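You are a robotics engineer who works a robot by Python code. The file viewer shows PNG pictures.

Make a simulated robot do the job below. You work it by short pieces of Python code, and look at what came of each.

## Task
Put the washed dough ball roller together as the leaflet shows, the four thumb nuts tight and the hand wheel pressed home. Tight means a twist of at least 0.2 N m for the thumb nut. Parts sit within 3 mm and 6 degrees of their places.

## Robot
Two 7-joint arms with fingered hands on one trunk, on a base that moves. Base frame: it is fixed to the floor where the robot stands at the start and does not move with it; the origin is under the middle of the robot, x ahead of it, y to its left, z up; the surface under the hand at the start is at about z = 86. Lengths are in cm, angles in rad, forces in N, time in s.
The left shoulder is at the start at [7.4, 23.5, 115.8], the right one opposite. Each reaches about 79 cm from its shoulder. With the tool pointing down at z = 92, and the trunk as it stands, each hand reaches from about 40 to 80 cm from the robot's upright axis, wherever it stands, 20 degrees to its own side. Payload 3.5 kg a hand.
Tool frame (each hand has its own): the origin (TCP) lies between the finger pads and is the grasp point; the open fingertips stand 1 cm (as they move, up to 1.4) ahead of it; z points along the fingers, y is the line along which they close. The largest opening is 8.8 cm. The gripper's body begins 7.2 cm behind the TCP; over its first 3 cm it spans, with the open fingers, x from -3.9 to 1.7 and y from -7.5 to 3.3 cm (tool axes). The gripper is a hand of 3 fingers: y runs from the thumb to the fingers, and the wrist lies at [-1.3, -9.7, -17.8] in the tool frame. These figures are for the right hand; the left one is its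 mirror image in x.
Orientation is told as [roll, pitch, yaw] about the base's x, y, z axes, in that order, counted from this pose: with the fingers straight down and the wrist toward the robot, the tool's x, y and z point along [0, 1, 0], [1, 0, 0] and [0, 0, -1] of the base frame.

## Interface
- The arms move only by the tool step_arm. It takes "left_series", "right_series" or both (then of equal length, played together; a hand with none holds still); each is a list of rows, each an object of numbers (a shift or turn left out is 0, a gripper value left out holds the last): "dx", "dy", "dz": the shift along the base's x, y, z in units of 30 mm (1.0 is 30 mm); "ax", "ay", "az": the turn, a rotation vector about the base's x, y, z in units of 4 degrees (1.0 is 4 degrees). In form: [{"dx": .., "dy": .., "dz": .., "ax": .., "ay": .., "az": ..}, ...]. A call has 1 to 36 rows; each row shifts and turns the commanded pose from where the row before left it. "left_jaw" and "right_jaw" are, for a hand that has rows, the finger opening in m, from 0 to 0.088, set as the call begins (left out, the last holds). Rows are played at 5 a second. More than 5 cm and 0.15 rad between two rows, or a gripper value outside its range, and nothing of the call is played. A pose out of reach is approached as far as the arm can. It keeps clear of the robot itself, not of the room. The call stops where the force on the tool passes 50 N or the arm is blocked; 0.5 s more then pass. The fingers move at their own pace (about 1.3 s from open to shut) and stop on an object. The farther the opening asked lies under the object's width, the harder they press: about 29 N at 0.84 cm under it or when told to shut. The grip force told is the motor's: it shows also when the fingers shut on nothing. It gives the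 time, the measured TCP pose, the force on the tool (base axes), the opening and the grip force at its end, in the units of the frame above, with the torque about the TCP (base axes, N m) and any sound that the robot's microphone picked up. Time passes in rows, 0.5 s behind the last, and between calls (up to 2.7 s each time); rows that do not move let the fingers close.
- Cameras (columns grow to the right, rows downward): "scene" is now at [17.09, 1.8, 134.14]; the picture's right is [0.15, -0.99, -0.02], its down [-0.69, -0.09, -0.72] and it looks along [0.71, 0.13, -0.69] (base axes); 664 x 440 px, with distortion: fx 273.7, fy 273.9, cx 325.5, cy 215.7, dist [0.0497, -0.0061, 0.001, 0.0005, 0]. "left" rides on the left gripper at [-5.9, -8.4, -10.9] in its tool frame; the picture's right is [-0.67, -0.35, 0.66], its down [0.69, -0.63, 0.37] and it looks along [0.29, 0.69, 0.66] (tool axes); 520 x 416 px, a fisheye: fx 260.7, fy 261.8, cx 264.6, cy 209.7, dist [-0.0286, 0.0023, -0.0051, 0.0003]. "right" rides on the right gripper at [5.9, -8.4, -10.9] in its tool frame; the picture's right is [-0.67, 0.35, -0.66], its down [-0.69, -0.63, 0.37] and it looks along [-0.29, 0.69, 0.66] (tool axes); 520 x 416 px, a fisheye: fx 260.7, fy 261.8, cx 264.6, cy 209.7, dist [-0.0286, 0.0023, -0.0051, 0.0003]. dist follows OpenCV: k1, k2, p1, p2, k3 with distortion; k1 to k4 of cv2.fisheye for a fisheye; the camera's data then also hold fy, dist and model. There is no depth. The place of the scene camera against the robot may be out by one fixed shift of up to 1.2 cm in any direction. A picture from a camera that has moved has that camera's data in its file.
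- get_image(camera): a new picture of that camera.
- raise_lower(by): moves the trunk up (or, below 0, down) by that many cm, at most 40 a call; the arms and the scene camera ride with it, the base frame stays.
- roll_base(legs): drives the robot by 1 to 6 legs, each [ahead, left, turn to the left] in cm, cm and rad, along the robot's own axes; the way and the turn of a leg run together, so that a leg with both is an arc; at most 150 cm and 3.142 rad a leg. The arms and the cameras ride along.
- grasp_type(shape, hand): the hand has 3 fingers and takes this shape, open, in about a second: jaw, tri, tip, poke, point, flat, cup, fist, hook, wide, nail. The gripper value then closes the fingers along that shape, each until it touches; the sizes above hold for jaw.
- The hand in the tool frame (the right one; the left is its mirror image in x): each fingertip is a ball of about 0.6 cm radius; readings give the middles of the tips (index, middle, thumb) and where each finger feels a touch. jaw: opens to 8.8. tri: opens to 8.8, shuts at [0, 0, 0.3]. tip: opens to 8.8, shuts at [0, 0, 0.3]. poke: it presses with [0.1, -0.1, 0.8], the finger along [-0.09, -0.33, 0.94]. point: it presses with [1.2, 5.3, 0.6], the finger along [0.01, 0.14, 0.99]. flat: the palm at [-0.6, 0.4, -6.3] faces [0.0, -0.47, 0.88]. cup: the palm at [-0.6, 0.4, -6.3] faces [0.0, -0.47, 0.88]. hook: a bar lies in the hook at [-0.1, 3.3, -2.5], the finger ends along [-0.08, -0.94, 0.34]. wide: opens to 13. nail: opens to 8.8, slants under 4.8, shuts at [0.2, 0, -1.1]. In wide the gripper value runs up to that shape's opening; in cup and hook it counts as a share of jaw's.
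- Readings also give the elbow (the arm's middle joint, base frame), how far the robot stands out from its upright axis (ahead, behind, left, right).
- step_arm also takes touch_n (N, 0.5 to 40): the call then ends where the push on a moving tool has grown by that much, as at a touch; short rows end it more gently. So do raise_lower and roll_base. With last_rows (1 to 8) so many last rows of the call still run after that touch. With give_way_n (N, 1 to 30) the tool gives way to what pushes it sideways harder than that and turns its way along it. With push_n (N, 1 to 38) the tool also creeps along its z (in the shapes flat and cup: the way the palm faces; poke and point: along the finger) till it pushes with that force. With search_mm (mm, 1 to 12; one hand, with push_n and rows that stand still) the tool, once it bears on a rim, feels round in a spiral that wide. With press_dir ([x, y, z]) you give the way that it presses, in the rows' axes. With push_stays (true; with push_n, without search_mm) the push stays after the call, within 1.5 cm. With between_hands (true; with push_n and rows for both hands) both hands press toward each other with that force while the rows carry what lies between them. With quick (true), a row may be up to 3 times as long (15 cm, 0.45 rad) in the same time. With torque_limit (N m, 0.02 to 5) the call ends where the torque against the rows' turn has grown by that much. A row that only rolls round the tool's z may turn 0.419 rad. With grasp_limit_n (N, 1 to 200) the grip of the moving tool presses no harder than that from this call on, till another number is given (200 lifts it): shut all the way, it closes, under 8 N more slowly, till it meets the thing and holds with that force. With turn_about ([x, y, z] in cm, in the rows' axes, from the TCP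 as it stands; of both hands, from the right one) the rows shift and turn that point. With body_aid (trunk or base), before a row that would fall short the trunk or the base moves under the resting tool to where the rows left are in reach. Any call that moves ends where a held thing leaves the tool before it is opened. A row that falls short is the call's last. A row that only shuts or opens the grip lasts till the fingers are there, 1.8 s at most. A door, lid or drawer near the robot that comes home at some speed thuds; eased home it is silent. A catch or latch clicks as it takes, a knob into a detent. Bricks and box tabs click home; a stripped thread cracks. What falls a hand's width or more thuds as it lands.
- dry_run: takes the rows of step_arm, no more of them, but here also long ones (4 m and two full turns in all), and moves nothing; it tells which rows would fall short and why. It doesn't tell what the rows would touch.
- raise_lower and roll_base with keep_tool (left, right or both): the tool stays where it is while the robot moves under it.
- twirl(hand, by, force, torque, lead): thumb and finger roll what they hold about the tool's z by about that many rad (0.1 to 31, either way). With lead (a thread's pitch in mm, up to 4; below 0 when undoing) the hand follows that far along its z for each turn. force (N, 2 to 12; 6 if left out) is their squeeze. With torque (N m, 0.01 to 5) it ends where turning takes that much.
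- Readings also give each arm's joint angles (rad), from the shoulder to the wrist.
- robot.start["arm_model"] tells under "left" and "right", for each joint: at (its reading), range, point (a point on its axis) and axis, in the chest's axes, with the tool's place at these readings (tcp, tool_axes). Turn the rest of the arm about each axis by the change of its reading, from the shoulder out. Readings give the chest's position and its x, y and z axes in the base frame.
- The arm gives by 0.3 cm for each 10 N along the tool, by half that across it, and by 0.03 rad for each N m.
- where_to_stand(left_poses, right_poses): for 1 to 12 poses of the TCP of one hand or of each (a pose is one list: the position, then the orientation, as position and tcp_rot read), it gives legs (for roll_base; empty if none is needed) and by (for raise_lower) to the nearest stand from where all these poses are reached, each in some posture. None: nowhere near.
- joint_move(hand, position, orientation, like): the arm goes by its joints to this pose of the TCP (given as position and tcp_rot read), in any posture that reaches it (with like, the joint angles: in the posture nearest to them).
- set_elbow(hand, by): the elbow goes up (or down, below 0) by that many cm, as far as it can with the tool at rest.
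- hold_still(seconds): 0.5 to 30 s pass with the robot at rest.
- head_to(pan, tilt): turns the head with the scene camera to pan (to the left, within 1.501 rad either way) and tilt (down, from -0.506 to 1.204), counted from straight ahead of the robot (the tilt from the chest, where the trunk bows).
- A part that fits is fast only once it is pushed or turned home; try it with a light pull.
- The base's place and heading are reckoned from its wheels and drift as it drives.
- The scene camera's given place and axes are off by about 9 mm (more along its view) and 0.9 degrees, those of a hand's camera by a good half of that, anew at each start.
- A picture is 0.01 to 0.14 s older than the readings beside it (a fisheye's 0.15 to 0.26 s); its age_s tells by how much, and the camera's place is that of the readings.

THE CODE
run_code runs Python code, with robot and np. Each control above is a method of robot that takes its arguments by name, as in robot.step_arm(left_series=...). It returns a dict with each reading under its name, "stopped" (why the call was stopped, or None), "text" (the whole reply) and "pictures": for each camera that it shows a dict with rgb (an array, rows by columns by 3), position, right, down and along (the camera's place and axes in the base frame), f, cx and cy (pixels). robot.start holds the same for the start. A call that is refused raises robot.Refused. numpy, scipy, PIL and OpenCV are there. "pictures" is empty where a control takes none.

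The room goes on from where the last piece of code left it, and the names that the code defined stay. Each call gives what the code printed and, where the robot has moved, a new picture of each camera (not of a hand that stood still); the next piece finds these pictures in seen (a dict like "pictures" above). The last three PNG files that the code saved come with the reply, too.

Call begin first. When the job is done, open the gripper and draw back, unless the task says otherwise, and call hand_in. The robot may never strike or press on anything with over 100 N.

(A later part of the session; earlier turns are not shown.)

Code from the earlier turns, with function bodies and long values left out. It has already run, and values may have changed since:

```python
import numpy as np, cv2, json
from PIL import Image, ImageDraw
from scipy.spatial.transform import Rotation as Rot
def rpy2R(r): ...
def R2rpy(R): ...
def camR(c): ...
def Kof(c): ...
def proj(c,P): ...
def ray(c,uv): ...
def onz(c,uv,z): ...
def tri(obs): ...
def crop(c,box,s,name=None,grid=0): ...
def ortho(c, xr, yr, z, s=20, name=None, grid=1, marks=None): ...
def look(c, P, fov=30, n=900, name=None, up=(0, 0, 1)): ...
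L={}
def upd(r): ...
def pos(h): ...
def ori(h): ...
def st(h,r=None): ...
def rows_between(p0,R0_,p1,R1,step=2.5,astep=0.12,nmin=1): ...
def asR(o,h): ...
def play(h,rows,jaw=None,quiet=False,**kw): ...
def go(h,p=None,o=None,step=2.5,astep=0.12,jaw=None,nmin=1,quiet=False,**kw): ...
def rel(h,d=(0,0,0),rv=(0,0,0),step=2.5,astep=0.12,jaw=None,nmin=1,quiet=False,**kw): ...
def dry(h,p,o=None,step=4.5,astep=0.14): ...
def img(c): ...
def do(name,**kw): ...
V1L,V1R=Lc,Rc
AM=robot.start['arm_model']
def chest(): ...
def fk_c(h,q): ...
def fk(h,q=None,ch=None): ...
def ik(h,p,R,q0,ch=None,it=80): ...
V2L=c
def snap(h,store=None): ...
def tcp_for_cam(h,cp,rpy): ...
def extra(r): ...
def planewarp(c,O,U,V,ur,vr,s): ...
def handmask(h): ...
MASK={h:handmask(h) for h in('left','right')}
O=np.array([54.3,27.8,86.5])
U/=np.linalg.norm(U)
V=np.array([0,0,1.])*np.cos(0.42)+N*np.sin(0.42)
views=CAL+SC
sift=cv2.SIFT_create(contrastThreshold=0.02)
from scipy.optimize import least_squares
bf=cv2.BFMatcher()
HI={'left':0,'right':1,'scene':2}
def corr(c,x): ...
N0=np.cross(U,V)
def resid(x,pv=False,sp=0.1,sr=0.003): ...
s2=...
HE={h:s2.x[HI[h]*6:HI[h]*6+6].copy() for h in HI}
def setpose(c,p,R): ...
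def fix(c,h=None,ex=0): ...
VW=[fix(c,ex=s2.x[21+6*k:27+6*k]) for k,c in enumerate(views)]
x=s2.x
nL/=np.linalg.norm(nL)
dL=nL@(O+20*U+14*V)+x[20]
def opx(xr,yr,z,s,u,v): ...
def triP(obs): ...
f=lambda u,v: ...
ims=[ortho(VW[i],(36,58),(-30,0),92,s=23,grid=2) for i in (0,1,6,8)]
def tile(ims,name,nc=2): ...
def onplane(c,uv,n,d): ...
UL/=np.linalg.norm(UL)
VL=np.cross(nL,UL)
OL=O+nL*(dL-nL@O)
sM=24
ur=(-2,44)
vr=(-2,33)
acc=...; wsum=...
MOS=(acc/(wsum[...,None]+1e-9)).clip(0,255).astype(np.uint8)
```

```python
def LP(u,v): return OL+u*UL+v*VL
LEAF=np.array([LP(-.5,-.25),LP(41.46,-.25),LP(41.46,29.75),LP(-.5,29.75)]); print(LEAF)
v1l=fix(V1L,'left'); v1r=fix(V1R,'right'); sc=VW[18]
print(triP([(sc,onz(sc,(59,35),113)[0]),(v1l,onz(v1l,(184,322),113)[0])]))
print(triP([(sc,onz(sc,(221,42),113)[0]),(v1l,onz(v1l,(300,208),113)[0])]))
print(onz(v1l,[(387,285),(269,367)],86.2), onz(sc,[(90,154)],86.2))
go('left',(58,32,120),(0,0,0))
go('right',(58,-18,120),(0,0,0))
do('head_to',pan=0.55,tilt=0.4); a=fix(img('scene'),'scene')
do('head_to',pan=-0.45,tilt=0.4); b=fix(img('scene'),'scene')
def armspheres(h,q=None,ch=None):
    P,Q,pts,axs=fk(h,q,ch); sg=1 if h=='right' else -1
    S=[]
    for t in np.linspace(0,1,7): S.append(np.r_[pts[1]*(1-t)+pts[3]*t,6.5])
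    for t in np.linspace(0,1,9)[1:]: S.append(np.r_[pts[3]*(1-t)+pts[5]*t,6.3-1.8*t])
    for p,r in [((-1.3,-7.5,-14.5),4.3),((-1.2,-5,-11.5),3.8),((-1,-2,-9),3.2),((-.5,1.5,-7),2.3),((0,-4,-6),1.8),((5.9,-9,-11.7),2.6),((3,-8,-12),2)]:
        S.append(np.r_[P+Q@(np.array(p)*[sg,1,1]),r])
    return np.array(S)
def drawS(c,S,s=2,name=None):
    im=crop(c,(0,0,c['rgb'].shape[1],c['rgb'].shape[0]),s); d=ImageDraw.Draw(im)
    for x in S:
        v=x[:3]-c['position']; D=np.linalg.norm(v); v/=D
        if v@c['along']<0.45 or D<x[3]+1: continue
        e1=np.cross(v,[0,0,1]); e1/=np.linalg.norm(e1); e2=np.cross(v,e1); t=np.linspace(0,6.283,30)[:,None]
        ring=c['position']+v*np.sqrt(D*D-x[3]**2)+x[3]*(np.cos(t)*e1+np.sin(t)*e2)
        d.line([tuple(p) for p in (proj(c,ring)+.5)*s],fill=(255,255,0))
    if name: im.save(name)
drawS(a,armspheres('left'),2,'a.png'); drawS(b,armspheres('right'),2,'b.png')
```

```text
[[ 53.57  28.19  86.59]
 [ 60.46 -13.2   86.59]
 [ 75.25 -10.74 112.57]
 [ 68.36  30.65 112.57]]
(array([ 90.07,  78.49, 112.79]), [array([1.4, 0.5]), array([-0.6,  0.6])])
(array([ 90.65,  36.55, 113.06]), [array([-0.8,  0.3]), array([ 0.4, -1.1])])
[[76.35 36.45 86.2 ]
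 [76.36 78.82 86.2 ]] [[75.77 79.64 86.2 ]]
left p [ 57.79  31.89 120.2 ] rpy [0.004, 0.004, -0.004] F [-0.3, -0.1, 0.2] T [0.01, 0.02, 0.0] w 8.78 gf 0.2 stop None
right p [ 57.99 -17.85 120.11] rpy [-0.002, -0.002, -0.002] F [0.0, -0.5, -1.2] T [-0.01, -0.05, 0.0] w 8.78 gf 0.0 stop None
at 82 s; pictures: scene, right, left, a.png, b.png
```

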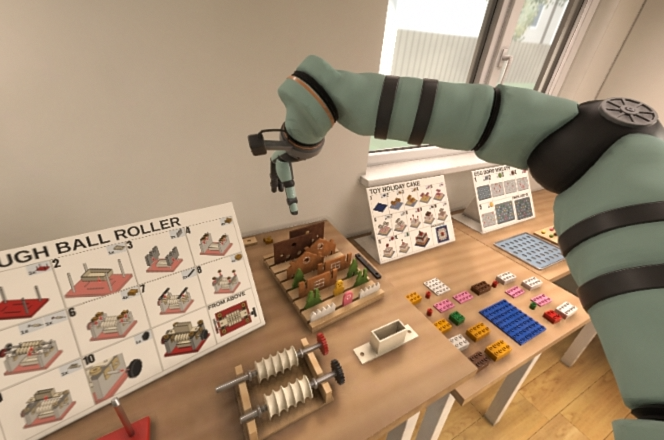

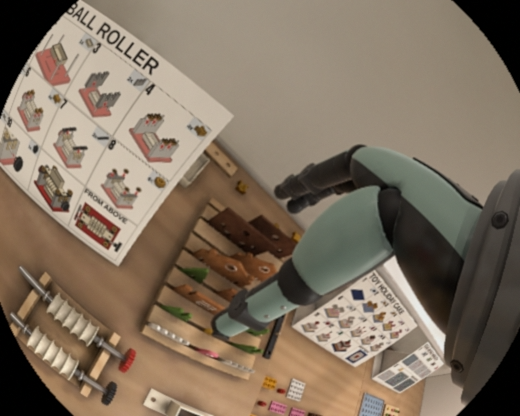

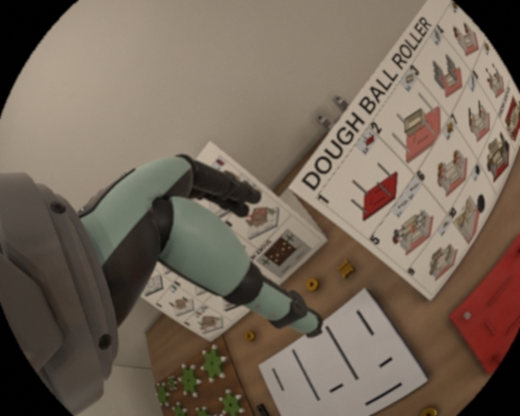

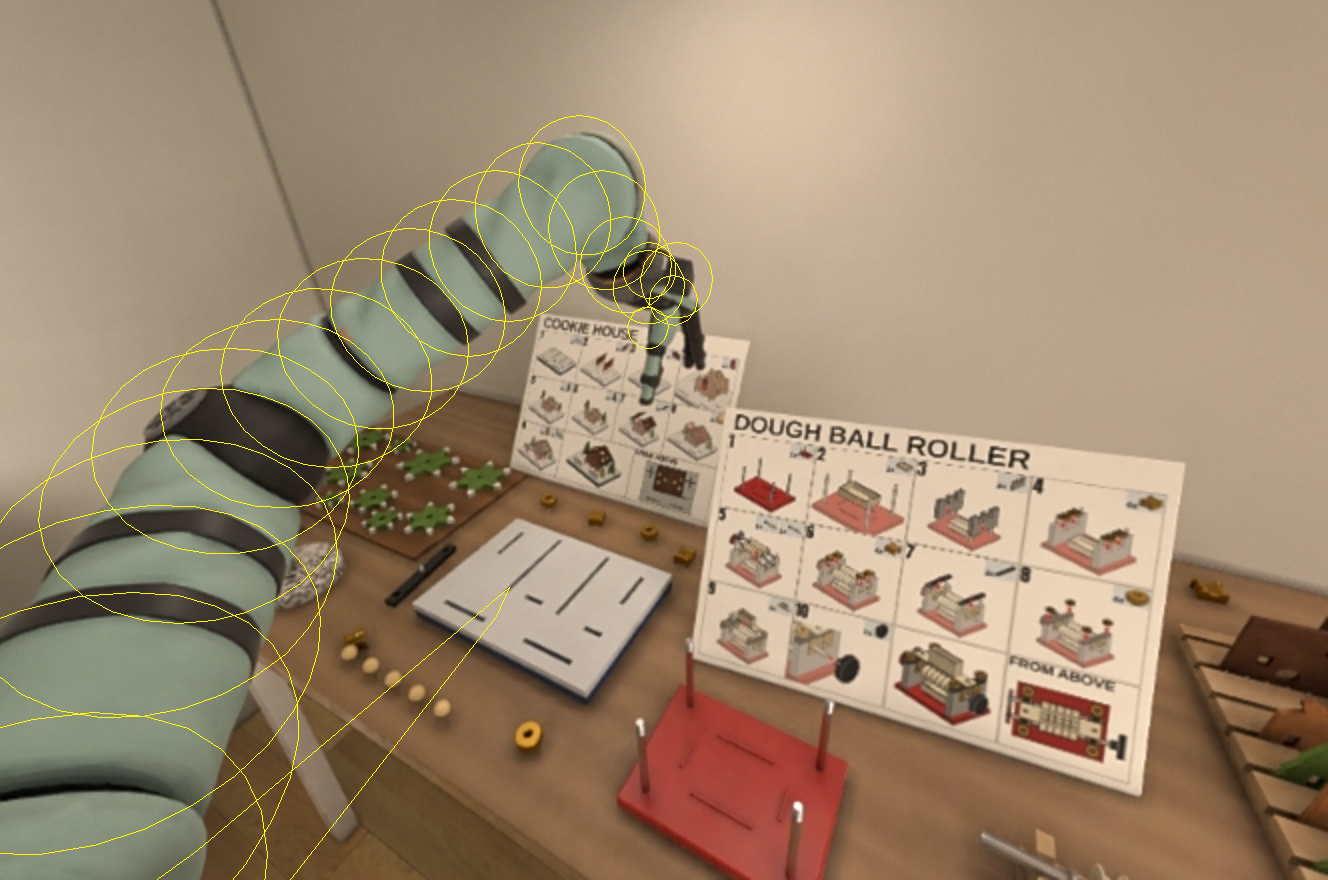

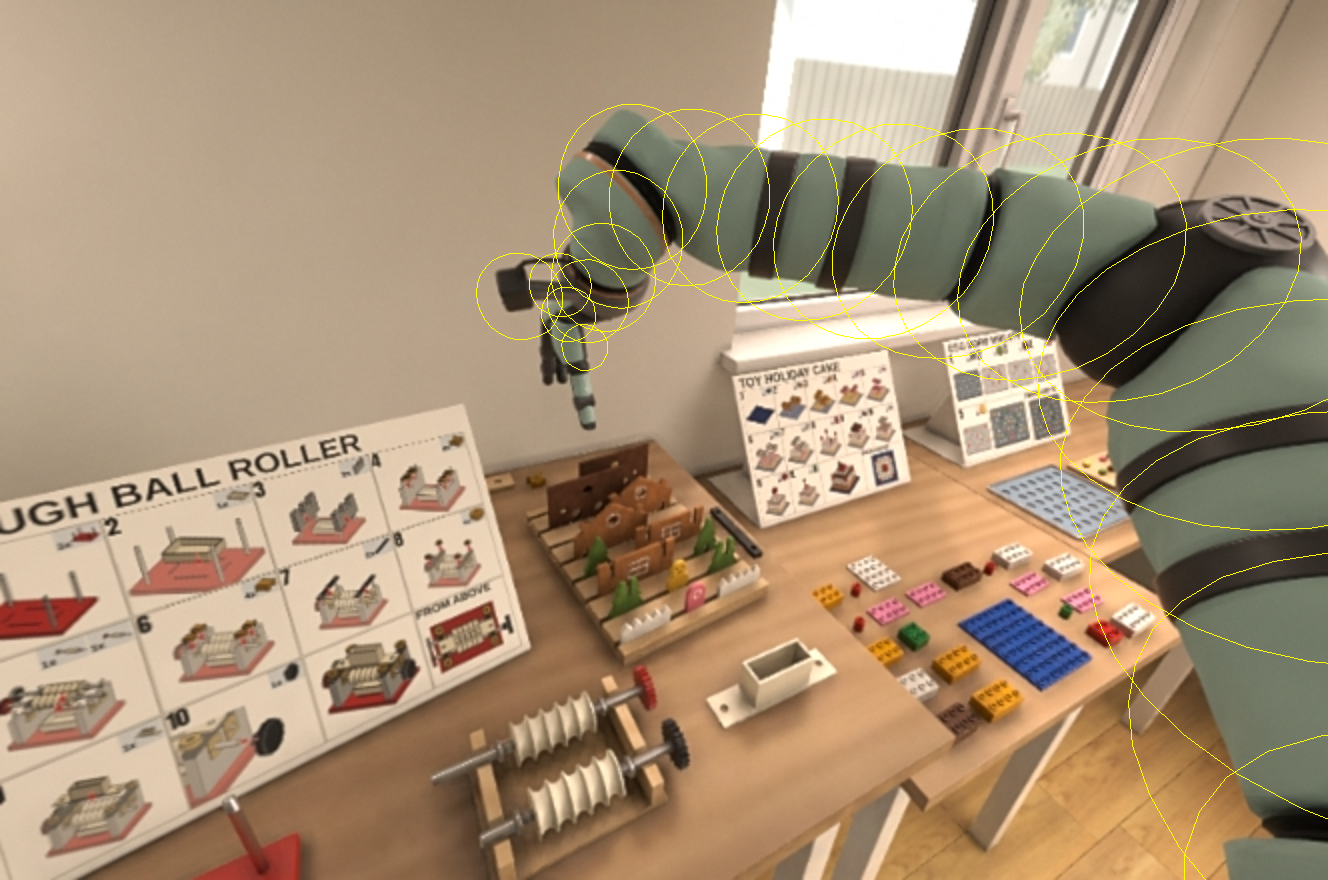

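```python
h4=r'''
def Rz(a): return Rot.from_rotvec([0,0,a]).as_matrix()
def Ry(a): return Rot.from_rotvec([0,a,0]).as_matrix()
HS=[((-1.3,-7.5,-14.5),4.3),((-1.3,-5.3,-11.8),4.0),((-1,-2,-9),3.0),((-.3,2.5,-7),2.2),((0,-4,-6),1.8),((6.3,-9.2,-11.8),2.4),((3,-8,-12),2),((0,4,-3.5),1.8),((0,-3.5,-3),1.3)]
def spheres_from(h,P,Q,pts):
    sg=1 if h=='right' else -1
    t=np.linspace(0,1,8)[:,None]; a=np.c_[pts[1]*(1-t)+pts[3]*t,np.full(8,5.5)]
    t=np.linspace(0,1,13)[1:,None]; b=np.c_[pts[3]*(1-t)+pts[5]*t,[5.2,4.9,4.6,4.4,4.3,4.2,4.1,4.1,4.1,4.2,4.4,4.5]]
    c=np.c_[P+(np.array([p for p,r in HS])*[sg,1,1])@Q.T,[r for p,r in HS]]
    return np.vstack([a,b,c])
def armspheres(h,q=None,ch=None):
    P,Q,pts,axs=fk(h,q,ch); return spheres_from(h,P,Q,pts)
def obox(c0,c1,c3,th):
    c0,c1,c3=[np.array(c,float) for c in (c0,c1,c3)]
    u=c1-c0; v=c3-c0; a=np.linalg.norm(u); u=u/a; v=v-u*(u@v); b=np.linalg.norm(v); v=v/b; n=np.cross(u,v)
    return (c0+u*a/2+v*b/2-n*th/2,np.array([u,v,n]).T,np.array([a/2,b/2,th/2]))
def abox(x,y,z,yaw=0): return (np.array([np.mean(x),np.mean(y),np.mean(z)]),Rz(yaw),np.array([abs(np.diff(x)[0]),abs(np.diff(y)[0]),abs(np.diff(z)[0])])/2)
def clear(S,obs,detail=False):
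    out={}
    for k,(c,R,hs) in obs.items():
        d=np.abs((S[:,:3]-c)@R)-hs
        e=np.linalg.norm(np.maximum(d,0),axis=1)+np.minimum(d.max(1),0)-S[:,3]
        out[k]=(e.min(),int(e.argmin()))
    k=min(out,key=lambda k:out[k][0])
    return out if detail else (round(float(out[k][0]),1),k,out[k][1])
TRZ=[114.78,118.93,128,137]; TRX=[1.54,0.02,-2.2,-2.79]; TRP=[0.143,0.097,0.022,0.003]
def chest_at(bx,by,th,z):
    return np.array([bx,by,0])+Rz(th)@np.array([np.interp(z,TRZ,TRX),0,z]), Rz(th)@Ry(np.interp(z,TRZ,TRP))
def edge_x(y): return 30.2-0.023*y
def colext(th):
    r=5; t=th-0.023
    return (15.7-r)*abs(np.cos(t))+(18-r)*abs(np.sin(t))+r
'''
open('h4.py','w').write(h4); exec(h4)
OBS={'leaf':obox(LEAF[0],LEAF[1],LEAF[3],0.5),'leaf2':obox((76.2,78.8,86),(76.4,36.3,86),(90.4,78.8,113.2),0.5),
 'wall':abox((100.8,110.8),(-100,100),(0,250),0.023),'frames':abox((86,98.5),(12,22),(86,95)),'rack':abox((55,87),(-46,-20),(86,98.5),0.13),
 'leaf3':obox((77,-53,83),(78,-96,83),(92,-53,110),0.5),'rods':abox((36,50),(9,27),(86,97.2))}
def best_ik(h,p,R,ch,n=8,obs=None,rng=np.random):
    obs=obs or OBS; rg=np.array(AM[h]['range']); best=None
    for k in range(n):
        q0=np.array([1.5,1.2,rng.uniform(-2.2,0.5),0.8,rng.uniform(-2.8,2.8),rng.uniform(-2,2),rng.uniform(-2.8,2.8)])
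        q,e=ik(h,p,R,q0,ch,40)
        if e>0.01: continue
        cl=clear(armspheres(h,q,ch),obs)
        if best is None or cl[0]>best[0][0]: best=(cl,q)
    return best
import time
t0=time.time()
for h,th in (('left',-1.57),('left',-1.2),('left',-0.6),('left',0),('right',1.57),('right',1.2),('right',0)):
    for z in (115,125,137):
        by=0; bx=edge_x(0)-1.5-colext(th); ch=chest_at(bx,by,th,z); P,Q,pts,axs=fk(h,[1.5,1.2,-1,0.1,0,0,0],ch)
        print(h,th,z,'bx %.1f'%bx,'shoulder',pts[1],'len',np.linalg.norm(pts[5]-pts[1]).round(1))
```

```text
left -1.57 115 bx 10.5 shoulder [ 33.86  -7.3  116.07] len 58.9
left -1.57 125 bx 10.5 shoulder [ 33.86  -4.25 126.62] len 58.9
left -1.57 137 bx 10.5 shoulder [ 33.86  -2.85 138.87] len 58.9
left -1.2 115 bx 7.8 shoulder [ 32.28   1.65 116.07] len 58.9
left -1.2 125 bx 7.8 shoulder [ 31.18   4.5  126.62] len 58.9
left -1.2 137 bx 7.8 shoulder [ 30.67   5.8  138.87] len 58.9
left -0.6 115 bx 7.4 shoulder [ 26.67  15.17 116.07] len 58.9
left -0.6 125 bx 7.4 shoulder [ 24.15  16.89 126.62] len 58.9
left -0.6 137 bx 7.4 shoulder [ 23.    17.68 138.87] len 58.9
left 0 115 bx 12.7 shoulder [ 20.02  23.39 116.07] len 58.9
left 0 125 bx 12.7 shoulder [ 16.97  23.39 126.62] len 58.9
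left 0 137 bx 12.7 shoulder [ 15.57  23.39 138.87] len 58.9
right 1.57 115 bx 10.4 shoulder [ 34.05   7.31 116.03] len 58.9
right 1.57 125 bx 10.4 shoulder [ 34.05   4.26 126.57] len 58.9
right 1.57 137 bx 10.4 shoulder [ 34.04   2.86 138.82] len 58.9
right 1.2 115 bx 7.6 shoulder [ 32.23  -1.72 116.03] len 58.9
right 1.2 125 bx 7.6 shoulder [ 31.13  -4.56 126.57] len 58.9
right 1.2 137 bx 7.6 shoulder [ 30.62  -5.87 138.82] len 58.9
right 0 115 bx 12.7 shoulder [ 20.03 -23.59 116.03] len 58.9
right 0 125 bx 12.7 shoulder [ 16.98 -23.59 126.57] len 58.9
right 0 137 bx 12.7 shoulder [ 15.58 -23.59 138.82] len 58.9
at 82 s; pictures: none, as the robot has not moved
```

```python
go('left',(42,35,118),(0,0,0)); go('right',(42,-28,118),(0,0,0))
FL=[]
for pan,tilt in [(1.45,0.9),(0.7,1.0),(-0.7,1.0),(-1.45,0.9)]:
    do('head_to',pan=pan,tilt=tilt); FL.append(fix(img('scene'),'scene'))
tile(FL,'a.png')
ortho(fix(V2L,'left'),(-100,60),(-160,100),0,s=4,name='b.png',grid=20)
do('head_to',pan=0.1,tilt=0.75);
```

```text
left p [ 42.08  35.01 118.11] rpy [-0.001, -0.002, 0.005] F [0.1, 1.2, 0.4] T [-0.03, 0.05, -0.03] w 8.78 gf 0.2 stop None
right p [ 42.27 -28.15 117.9 ] rpy [0.004, 0.002, -0.002] F [-0.3, 0.6, -0.9] T [0.04, 0.0, 0.01] w 8.78 gf 0.2 stop None
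at 96 s; pictures: scene, right, left, a.png, b.png
```

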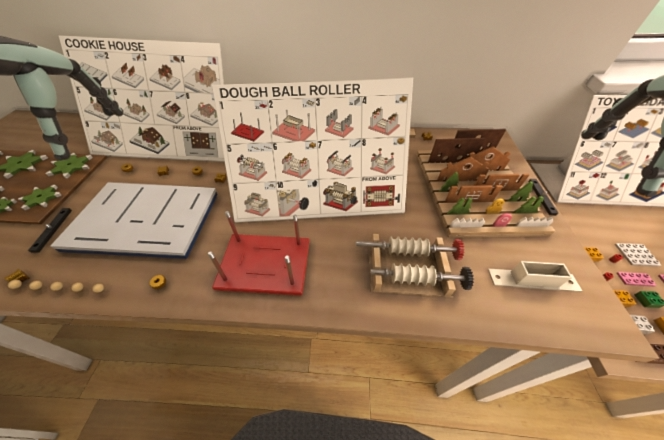

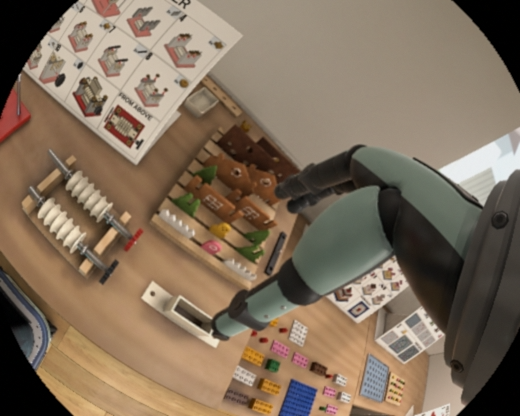

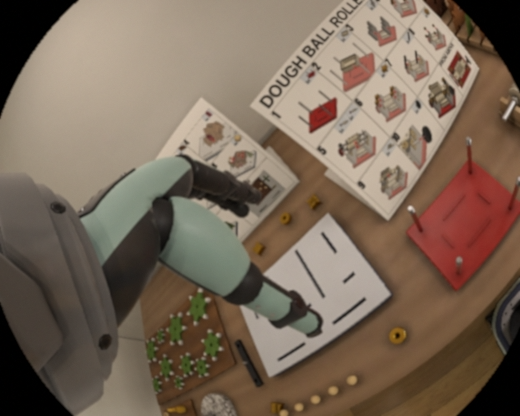

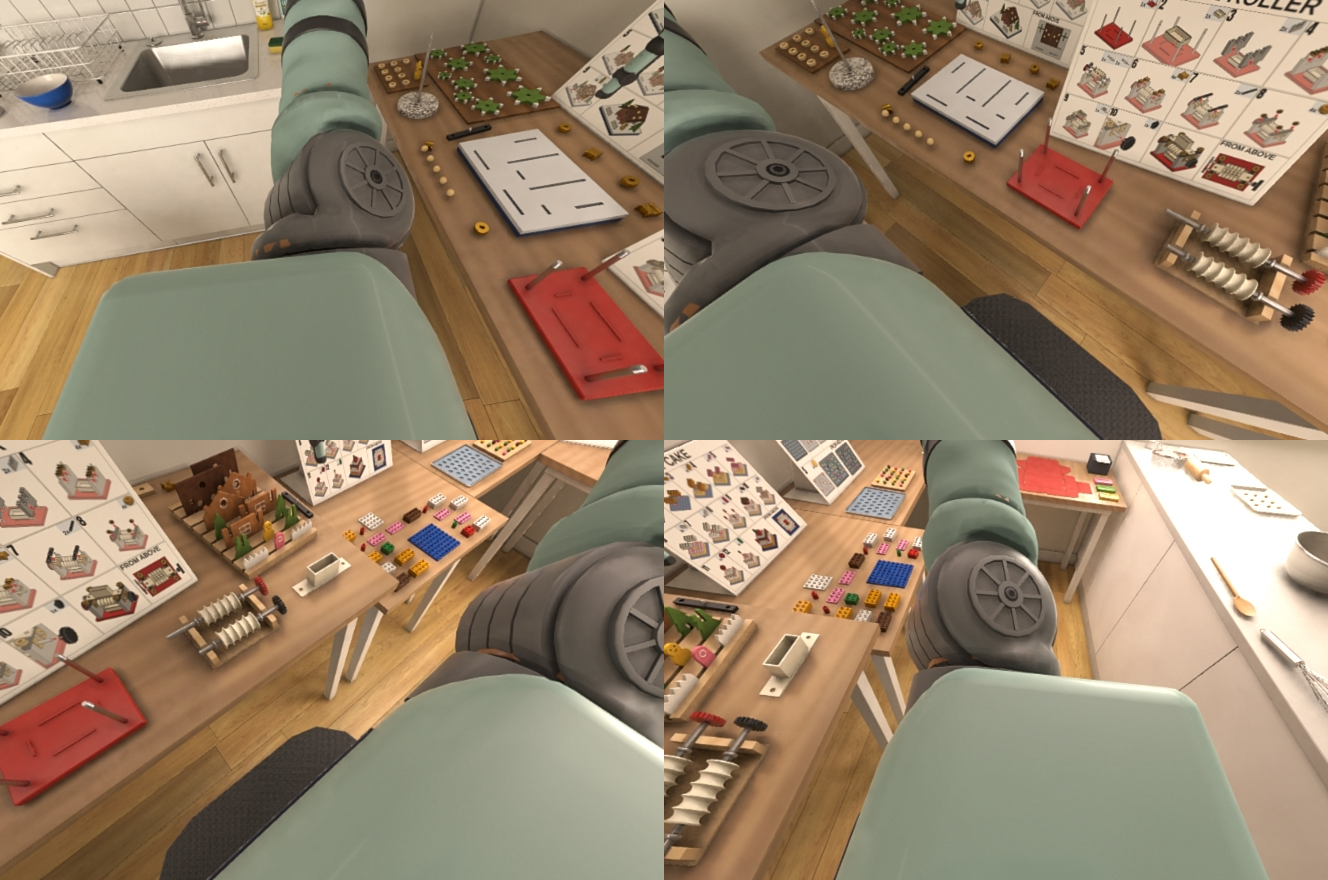

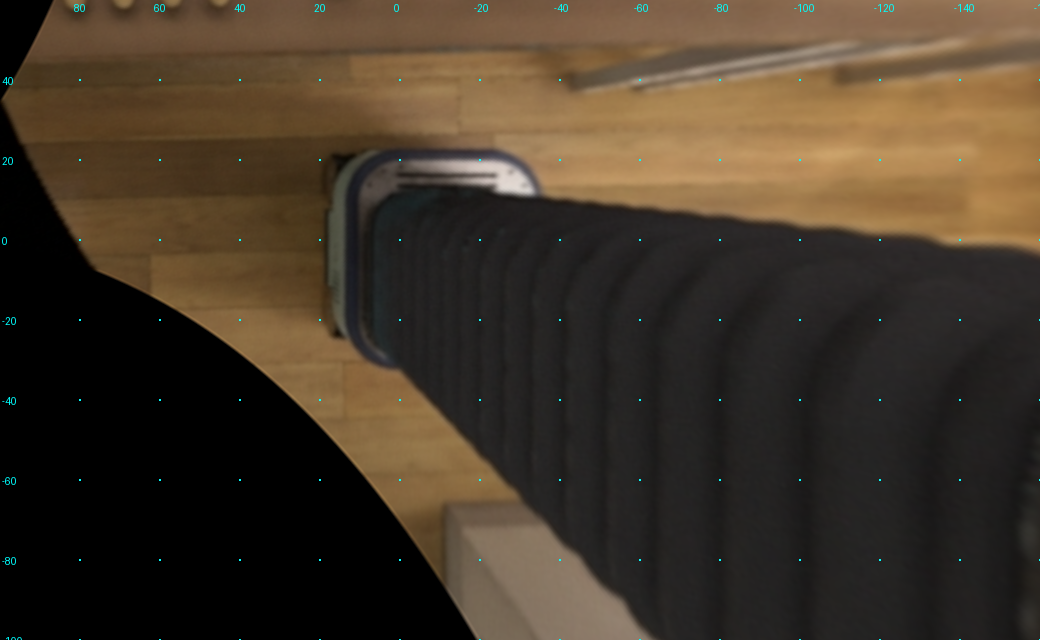

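```python
def snapf(h):
    return fix(snap(h))
def chk(h):
    return clear(armspheres(h),OBS)
go('left',(58,47,105),(0,0,0)); print(chk('left'))
go('left',(66,47,95),(0,0,0)); print(chk('left')); do('hold_still',seconds=0.5); c1=snapf('left')
go('left',(68,56,95),(0,0,-0.3)); print(chk('left')); do('hold_still',seconds=0.5); c2=snapf('left')
tile([look(c1,(70,37,87),fov=22,n=600),look(c1,(72,44,87),fov=22,n=600),look(c2,(70,37,87),fov=22,n=600),look(c2,(71.5,49,87),fov=44,n=600)],'a.png')
ortho(c2,(62,78),(32,60),87.2,s=45,name='b.png',grid=1);
```

```text
left p [ 57.6   47.12 105.18] rpy [0.003, -0.002, 0.004] F [-1.0, 0.0, 0.5] T [0.01, -0.01, 0.0] w 8.78 gf 0.0 stop None
(15.6, 'leaf', 27)
left p [66.21 47.13 94.79] rpy [-0.001, 0.001, -0.006] F [0.7, -1.2, 0.3] T [-0.02, 0.01, -0.01] w 8.78 gf 0.0 stop None
(9.7, 'leaf2', 27)
  >> left hand out of reach, approached as far as the arm can: row 2 (row 2: the arm is stretched; short by 1.7 cm and 0.052 rad)
left p [67.04 49.85 94.89] rpy [-0.001, 0.001, -0.092] F [1.0, 0.2, -1.2] T [0.01, -0.03, -0.01] w 8.78 gf 0.1 stop None
(9.1, 'leaf2', 27)
at 103 s; pictures: scene, left, a.png, b.png
```

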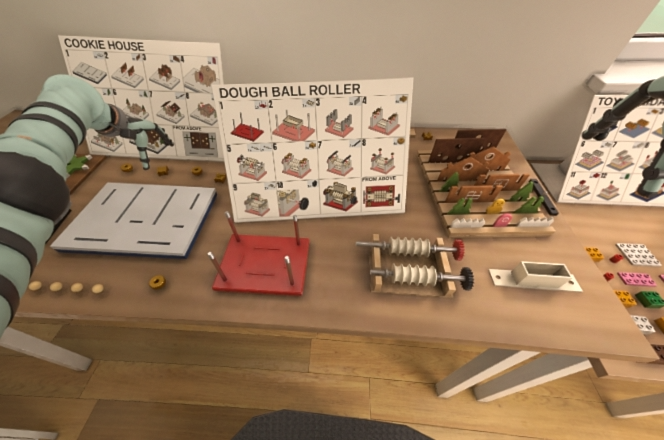

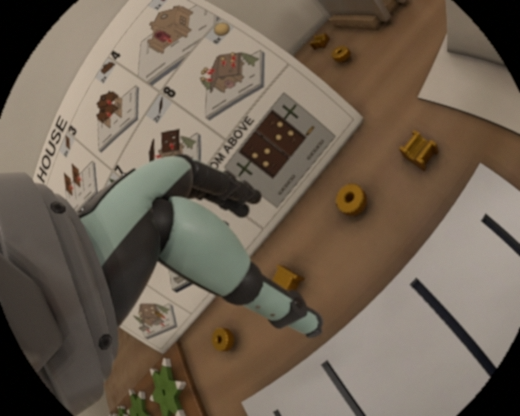

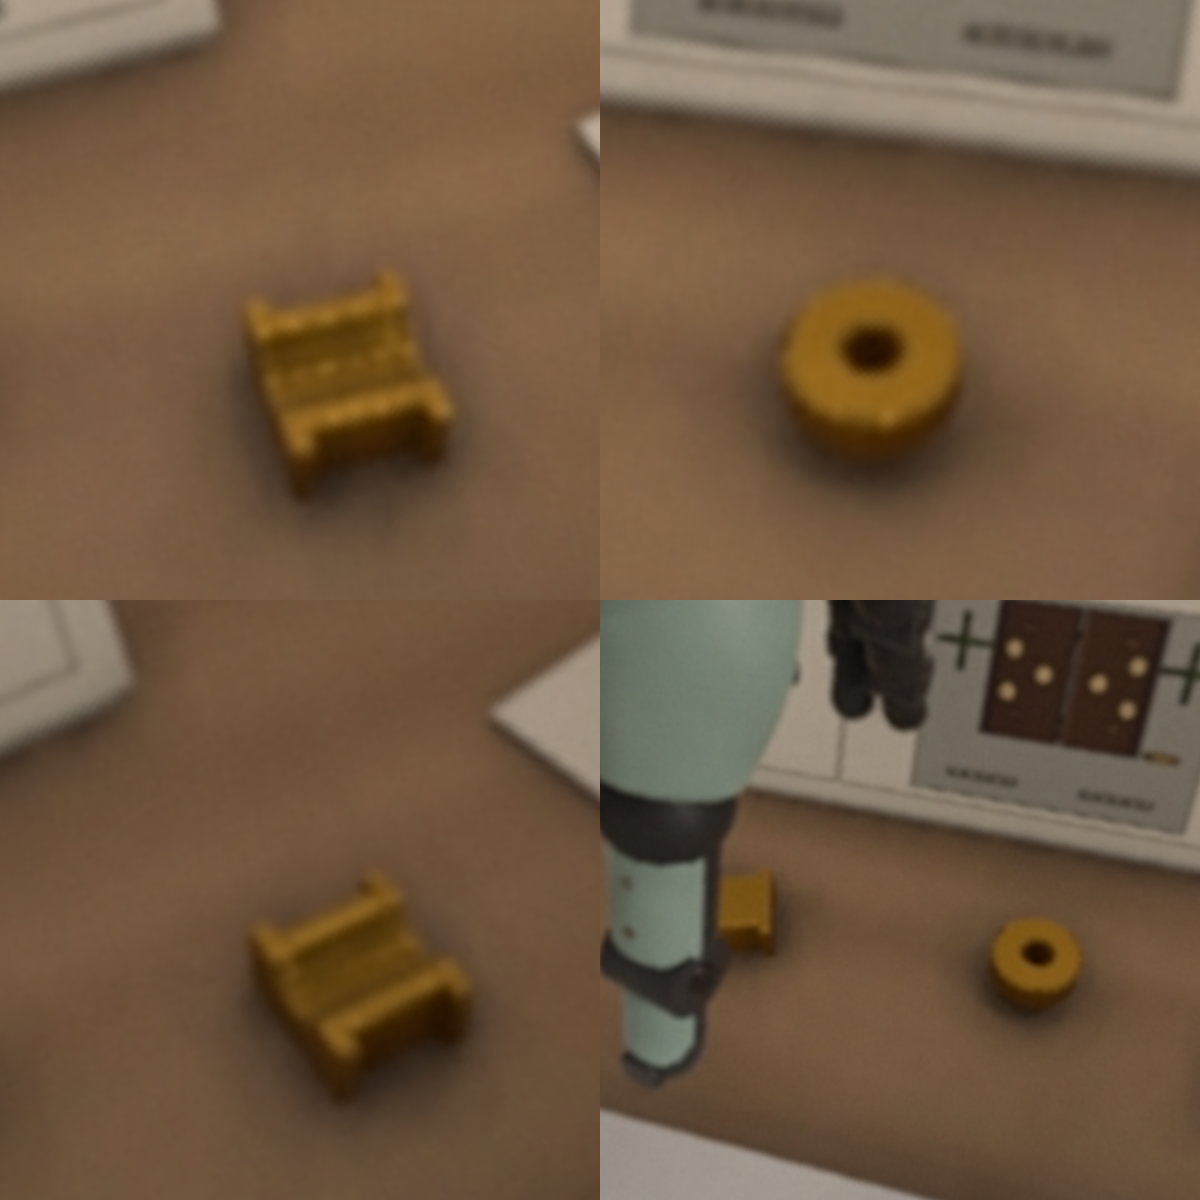

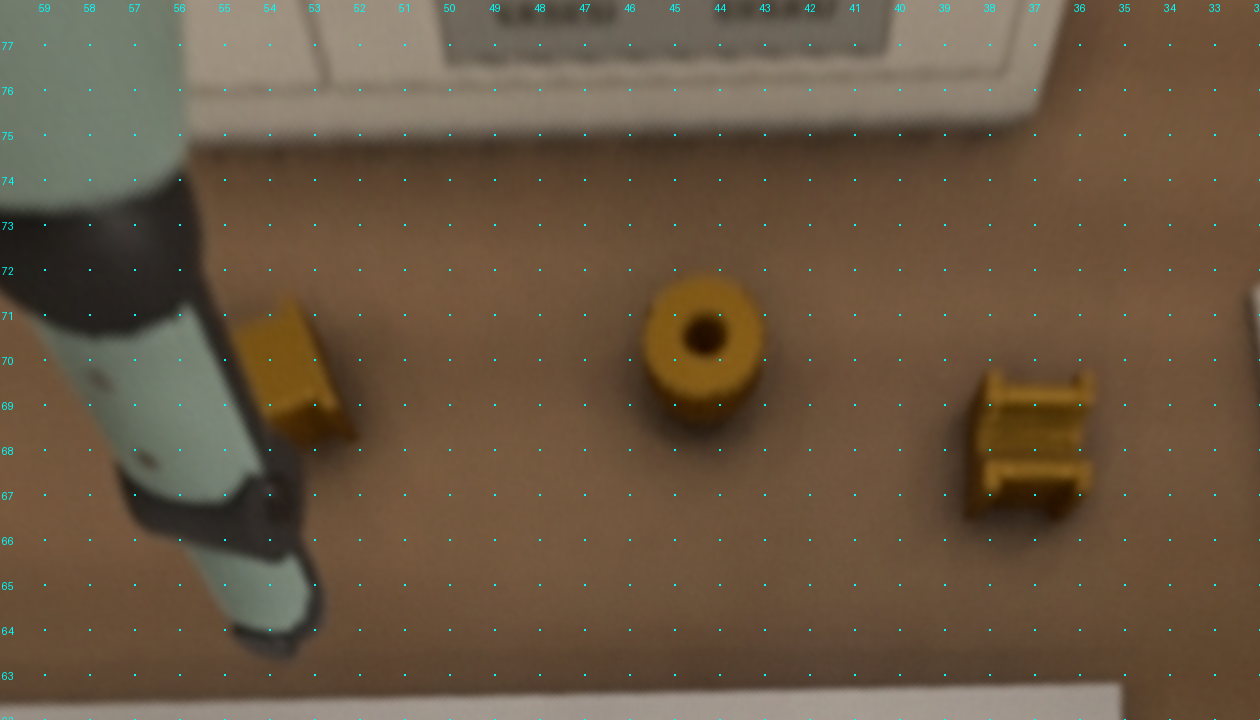

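```python
go('left',(55,45,106),(0,0,0)); go('left',(42,26,104),(0,0,-0.9))
go('right',(45,-8,108),(0,0,0.3)); go('right',(45,2,100),(0,0,0.3))
ims=[]
for sh in ('jaw','tip','nail','tri'):
    do('grasp_type',shape=sh,hand='right')
    for w in (4.0,2.4):
        rel('right',jaw=w,nmin=4,quiet=True); print(sh,w,L['right_gripper_width'],L['right_fingertips'],pos('right'),L['right_tcp_rot'])
    a=snapf('right'); b=snapf('left')
    ims+= [look(a,pos('right'),fov=40,n=350),look(b,pos('right')+[0,0,3],fov=28,n=350)]
tile(ims,'a.png',4)
```

```text
left p [ 54.8   44.86 105.95] rpy [0.003, -0.005, -0.003] F [-0.2, 0.4, 1.1] T [0.03, -0.03, 0.01] w 8.78 gf 0.0 stop None
left p [ 42.13  25.88 104.17] rpy [-0.002, 0.007, -0.898] F [-0.5, -0.1, 0.5] T [-0.03, -0.03, -0.01] w 8.78 gf 0.0 stop None
right p [ 45.03  -8.08 108.04] rpy [-0.001, 0.004, 0.298] F [-0.3, 0.4, -0.5] T [-0.01, 0.0, 0.02] w 8.78 gf 0.1 stop None
right p [ 45.07   1.97 100.03] rpy [0.0, -0.004, 0.296] F [0.0, -0.8, 0.1] T [0.01, -0.01, 0.01] w 8.78 gf 0.0 stop None
jaw 4.0 4.02 [[0.46, 2.63, 0.26], [-0.94, 2.65, 0.36], [0.01, -2.57, 0.23]] [ 45.04   1.98 100.04] [0.002, -0.003, 0.296]
jaw 2.4 2.31 [[0.49, 1.88, 0.3], [-0.85, 1.82, 0.47], [0.05, -1.85, 0.25]] [ 45.04   1.98 100.04] [0.002, -0.003, 0.296]
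tip 4.0 3.99 [[0.0, 2.6, 0.22], [-0.84, -0.27, -4.0], [0.03, -2.54, 0.19]] [ 45.04   1.98 100.04] [0.002, -0.003, 0.296]
tip 2.4 2.37 [[-0.1, 1.84, 0.21], [-0.73, -0.28, -3.95], [-0.05, -1.93, 0.32]] [ 45.04   1.98 100.04] [0.002, -0.003, 0.296]
nail 4.0 4.08 [[0.01, 2.66, -1.04], [-0.73, -0.28, -3.95], [-0.02, -2.72, -1.26]] [ 45.04   1.98 100.04] [0.002, -0.003, 0.296]
nail 2.4 2.38 [[0.24, 1.84, -1.03], [-0.73, -0.28, -3.95], [0.13, -1.88, -1.15]] [ 45.04   1.98 100.04] [0.002, -0.003, 0.296]
tri 4.0 3.87 [[0.7, 2.63, 0.36], [-0.72, 2.64, 0.25], [-0.01, -2.64, 0.36]] [ 45.04   1.98 100.04] [0.002, -0.003, 0.296]
tri 2.4 2.37 [[0.75, 1.85, 0.38], [-0.74, 1.81, 0.31], [0.04, -1.8, 0.25]] [ 45.04   1.98 100.03] [0.002, -0.003, 0.296]
at 129 s; pictures: scene, right, left, a.png
```

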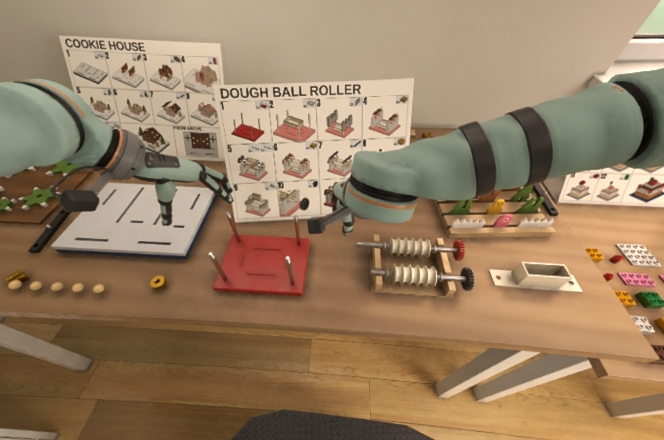

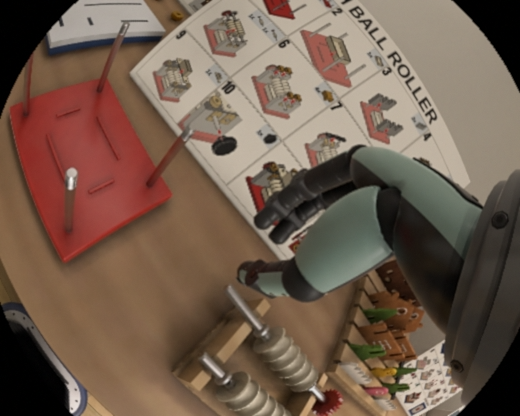

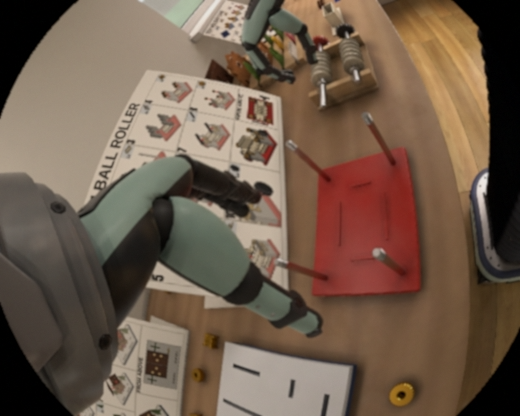

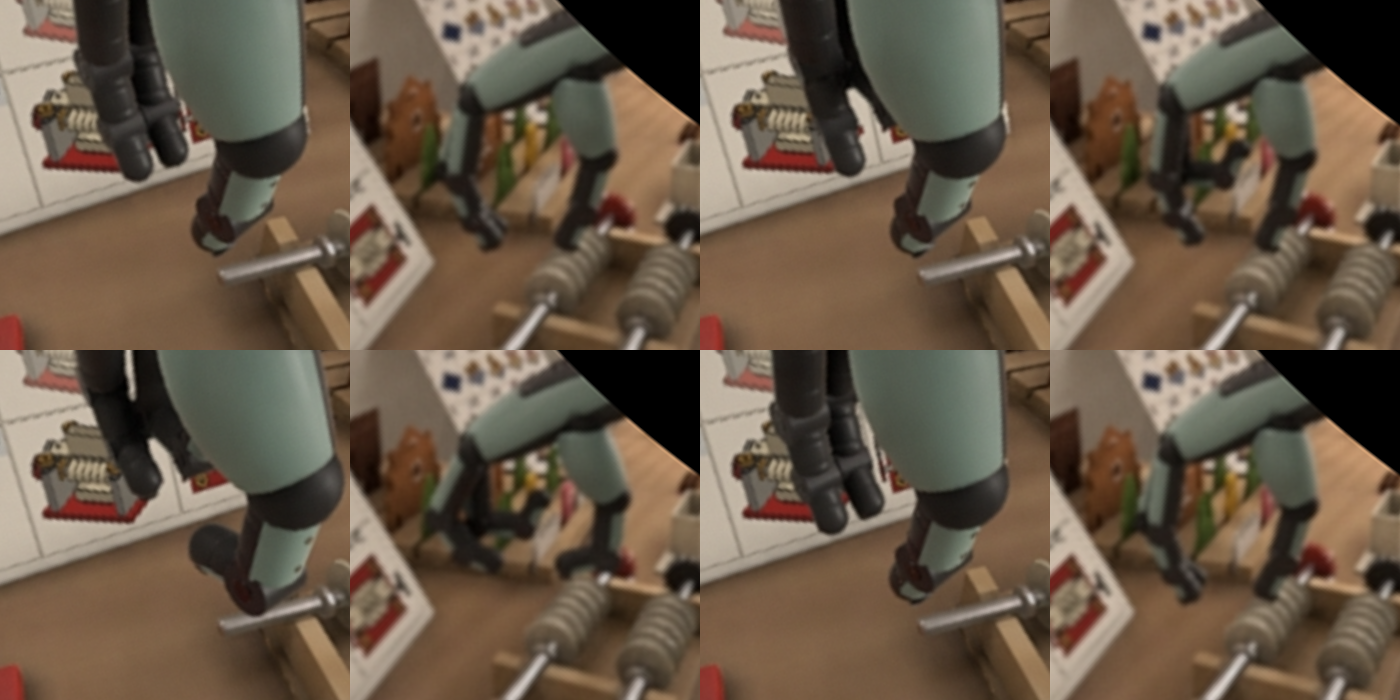

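```python
h5=r'''
def nrm(g,sg=12):
    g=g.astype(np.float32); m=cv2.GaussianBlur(g,(0,0),sg*2); return np.clip(128+150*(g-m)/(m+20),0,255).astype(np.uint8)
sQ=16
MQ=cv2.resize(MOS,None,fx=sQ/sM,fy=sQ/sM,interpolation=cv2.INTER_AREA); MQg=cv2.cvtColor(MQ,cv2.COLOR_RGB2GRAY); MQn=nrm(MQg)
mm=np.zeros_like(MQg); mm[int(4.2*sQ):int(32*sQ),int(2.8*sQ):int(42.2*sQ)]=255
MP=cv2.goodFeaturesToTrack(cv2.GaussianBlur(MQn,(0,0),1.5),300,0.03,12,mask=mm,blockSize=9).reshape(-1,2)
MP3=np.array([LP(ur[0]+(p[0]+.5)/sQ,vr[1]-(p[1]+.5)/sQ) for p in MP])
MK,MD=sift.detectAndCompute(MQg,mm); MKp=np.array([k.pt for k in MK],np.float32)
def samp(m,p): return cv2.remap(m,p[:,0:1].astype(np.float32),p[:,1:2].astype(np.float32),cv2.INTER_LINEAR).ravel()
def leafobs(c,coarse=False):
    w,mx,my=planewarp(c,OL,UL,VL,ur,vr,sQ); g=cv2.cvtColor(w,cv2.COLOR_RGB2GRAY)
    m=cv2.erode(cv2.remap(MASK[c['hand']],mx,my,cv2.INTER_NEAREST),np.ones((21,21),np.uint8))
    if coarse:
        k,d=sift.detectAndCompute(g,m)
        if d is None or len(k)<5: return np.zeros((0,3)),np.zeros((0,2))
        ms=[a for a,b in bf.knnMatch(d,MD,k=2) if a.distance<0.8*b.distance]
        if len(ms)<8: return np.zeros((0,3)),np.zeros((0,2))
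        a=np.array([k[x.queryIdx].pt for x in ms],np.float32); b=MKp[[x.trainIdx for x in ms]]
        Hh,inl=cv2.findHomography(a,b,cv2.RANSAC,2.5); inl=inl.ravel()>0; a=a[inl]; b=b[inl]
        return np.array([LP(ur[0]+(p[0]+.5)/sQ,vr[1]-(p[1]+.5)/sQ) for p in b]),np.c_[samp(mx,a),samp(my,a)]
    gn=nrm(g); A=cv2.GaussianBlur(MQn,(0,0),1.2); B=cv2.GaussianBlur(gn,(0,0),1.0)
    p1,ok,er=cv2.calcOpticalFlowPyrLK(A,B,MP,None,winSize=(25,25),maxLevel=1)
    keep=[]
    for i,(p,q) in enumerate(zip(MP,p1)):
        if not ok[i] or np.linalg.norm(p-q)>14 or not(12<q[0]<g.shape[1]-13 and 12<q[1]<g.shape[0]-13) or not m[int(q[1]),int(q[0])]: continue
        a=cv2.getRectSubPix(A,(25,25),tuple(map(float,p))).ravel().astype(float); b=cv2.getRectSubPix(B,(25,25),tuple(map(float,q))).ravel().astype(float)
        if b.std()>1 and np.corrcoef(a,b)[0,1]>0.9: keep.append(i)
    if not keep: return np.zeros((0,3)),np.zeros((0,2))
    return MP3[keep],np.c_[samp(mx,p1[keep]),samp(my,p1[keep])]
def locate(c,sp=0.3,sr=0.004,coarse=False,verbose=True):
    # c: corrected camera in (about) world frame -> camera refined against the leaflet
    p0=np.array(c['position']); Q0=camR(c); x=np.zeros(6); cc=c
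    mk=lambda x:setpose(c,p0+x[:3],Rot.from_rotvec(x[3:]).as_matrix()@Q0)
    for it in range(3 if coarse else 2):
        P,uv=leafobs(cc,coarse and it==0)
        if len(P)<6: print('locate: few points',len(P)); return None
        s=least_squares(lambda x:np.r_[(proj(mk(x),P)-uv).ravel()/0.5,x[:3]/sp,x[3:]/sr],x,loss='soft_l1',x_scale=[.1]*3+[.003]*3); x=s.x; cc=mk(x)
    cc['dx']=x; cc['n']=len(P); cc['rms']=float(np.sqrt(np.mean(s.fun[:-6]**2))*.5)
    if verbose: print('locate n',len(P),'rms %.2f'%cc['rms'],'dp',x[:3],'dr(deg)',np.degrees(x[3:]))
    return cc
'''
open('h5.py','w').write(h5); exec(h5)
go('left',(42,38,112),(0,0,0),quiet=True)
cum=np.zeros(3); T=[]
for d in [(0,0,0),(.1,0,0),(0,.1,0),(0,0,.1),(-.3,0,0),(0,-.3,0),(0,0,-.3),(2,0,0),(-2,0,0),(0,0,3),(0,0,-3)]:
    rel('right',d,quiet=True); cum+=d; do('hold_still',seconds=0.5); c=snapf('right'); cl=locate(c,verbose=False)
    T.append((cum.copy(),pos('right'),pos('right')+cl['dx'][:3]+np.cross(cl['dx'][3:],pos('right')-c['position'])))
    print(cum,'read-cmd',T[-1][1]-cum,'vis-cmd',T[-1][2]-cum,L['right_tcp_rot'],np.round(cl['dx'][3:],4).tolist(),cl['n'],round(cl['rms'],2))
```

```text
[0. 0. 0.] read-cmd [ 45.04   1.98 100.04] vis-cmd [ 45.18   1.92 100.03] [0.002, -0.003, 0.296] [0.0007, 0.0003, 0.0001] 147 0.09
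[0.1 0.  0. ] read-cmd [44.98  1.92 99.97] vis-cmd [ 45.06   2.06 100.02] [0.002, -0.003, 0.296] [0.0001, -0.0005, 0.0026] 146 0.08
[0.1 0.1 0. ] read-cmd [45.07  2.06 99.91] vis-cmd [45.19  2.02 99.86] [0.002, -0.003, 0.296] [0.0005, 0.0011, 0.0021] 147 0.34
[0.1 0.1 0.1] read-cmd [44.86  1.97 99.93] vis-cmd [44.86  1.94 99.89] [0.002, -0.003, 0.296] [0.0013, 0.0002, 0.0015] 147 0.33
[-0.2  0.1  0.1] read-cmd [44.93  2.02 99.97] vis-cmd [44.94  2.05 99.94] [0.002, -0.003, 0.296] [-0.0002, 0.0003, 0.0006] 146 0.07
[-0.2 -0.2  0.1] read-cmd [44.87  2.02 99.95] vis-cmd [44.86  2.01 99.98] [0.002, -0.003, 0.296] [0.0005, 0.0011, 0.0001] 149 0.08
[-0.2 -0.2 -0.2] read-cmd [44.99  2.01 99.97] vis-cmd [45.02  2.   99.94] [0.002, -0.003, 0.296] [-0.0015, -0.0001, 0.0006] 148 0.08
[ 1.8 -0.2 -0.2] read-cmd [44.91  2.02 99.83] vis-cmd [44.87  2.06 99.77] [0.002, -0.003, 0.296] [0.001, 0.0008, 0.0008] 142 0.09
[-0.2 -0.2 -0.2] read-cmd [44.84  1.95 99.84] vis-cmd [44.85  1.94 99.79] [0.002, -0.003, 0.296] [-0.0016, 0.0007, 0.001] 147 0.08
[-0.2 -0.2  2.8] read-cmd [44.99  1.99 99.8 ] vis-cmd [44.98  1.89 99.79] [0.002, -0.003, 0.296] [-0.0001, 0.0004, 0.0009] 160 0.07
[-0.2 -0.2 -0.2] read-cmd [45.08  1.91 99.91] vis-cmd [45.1   1.96 99.97] [0.002, -0.003, 0.296] [-0.001, 0.0001, 0.0002] 146 0.08
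at 144 s; pictures: scene, left
```

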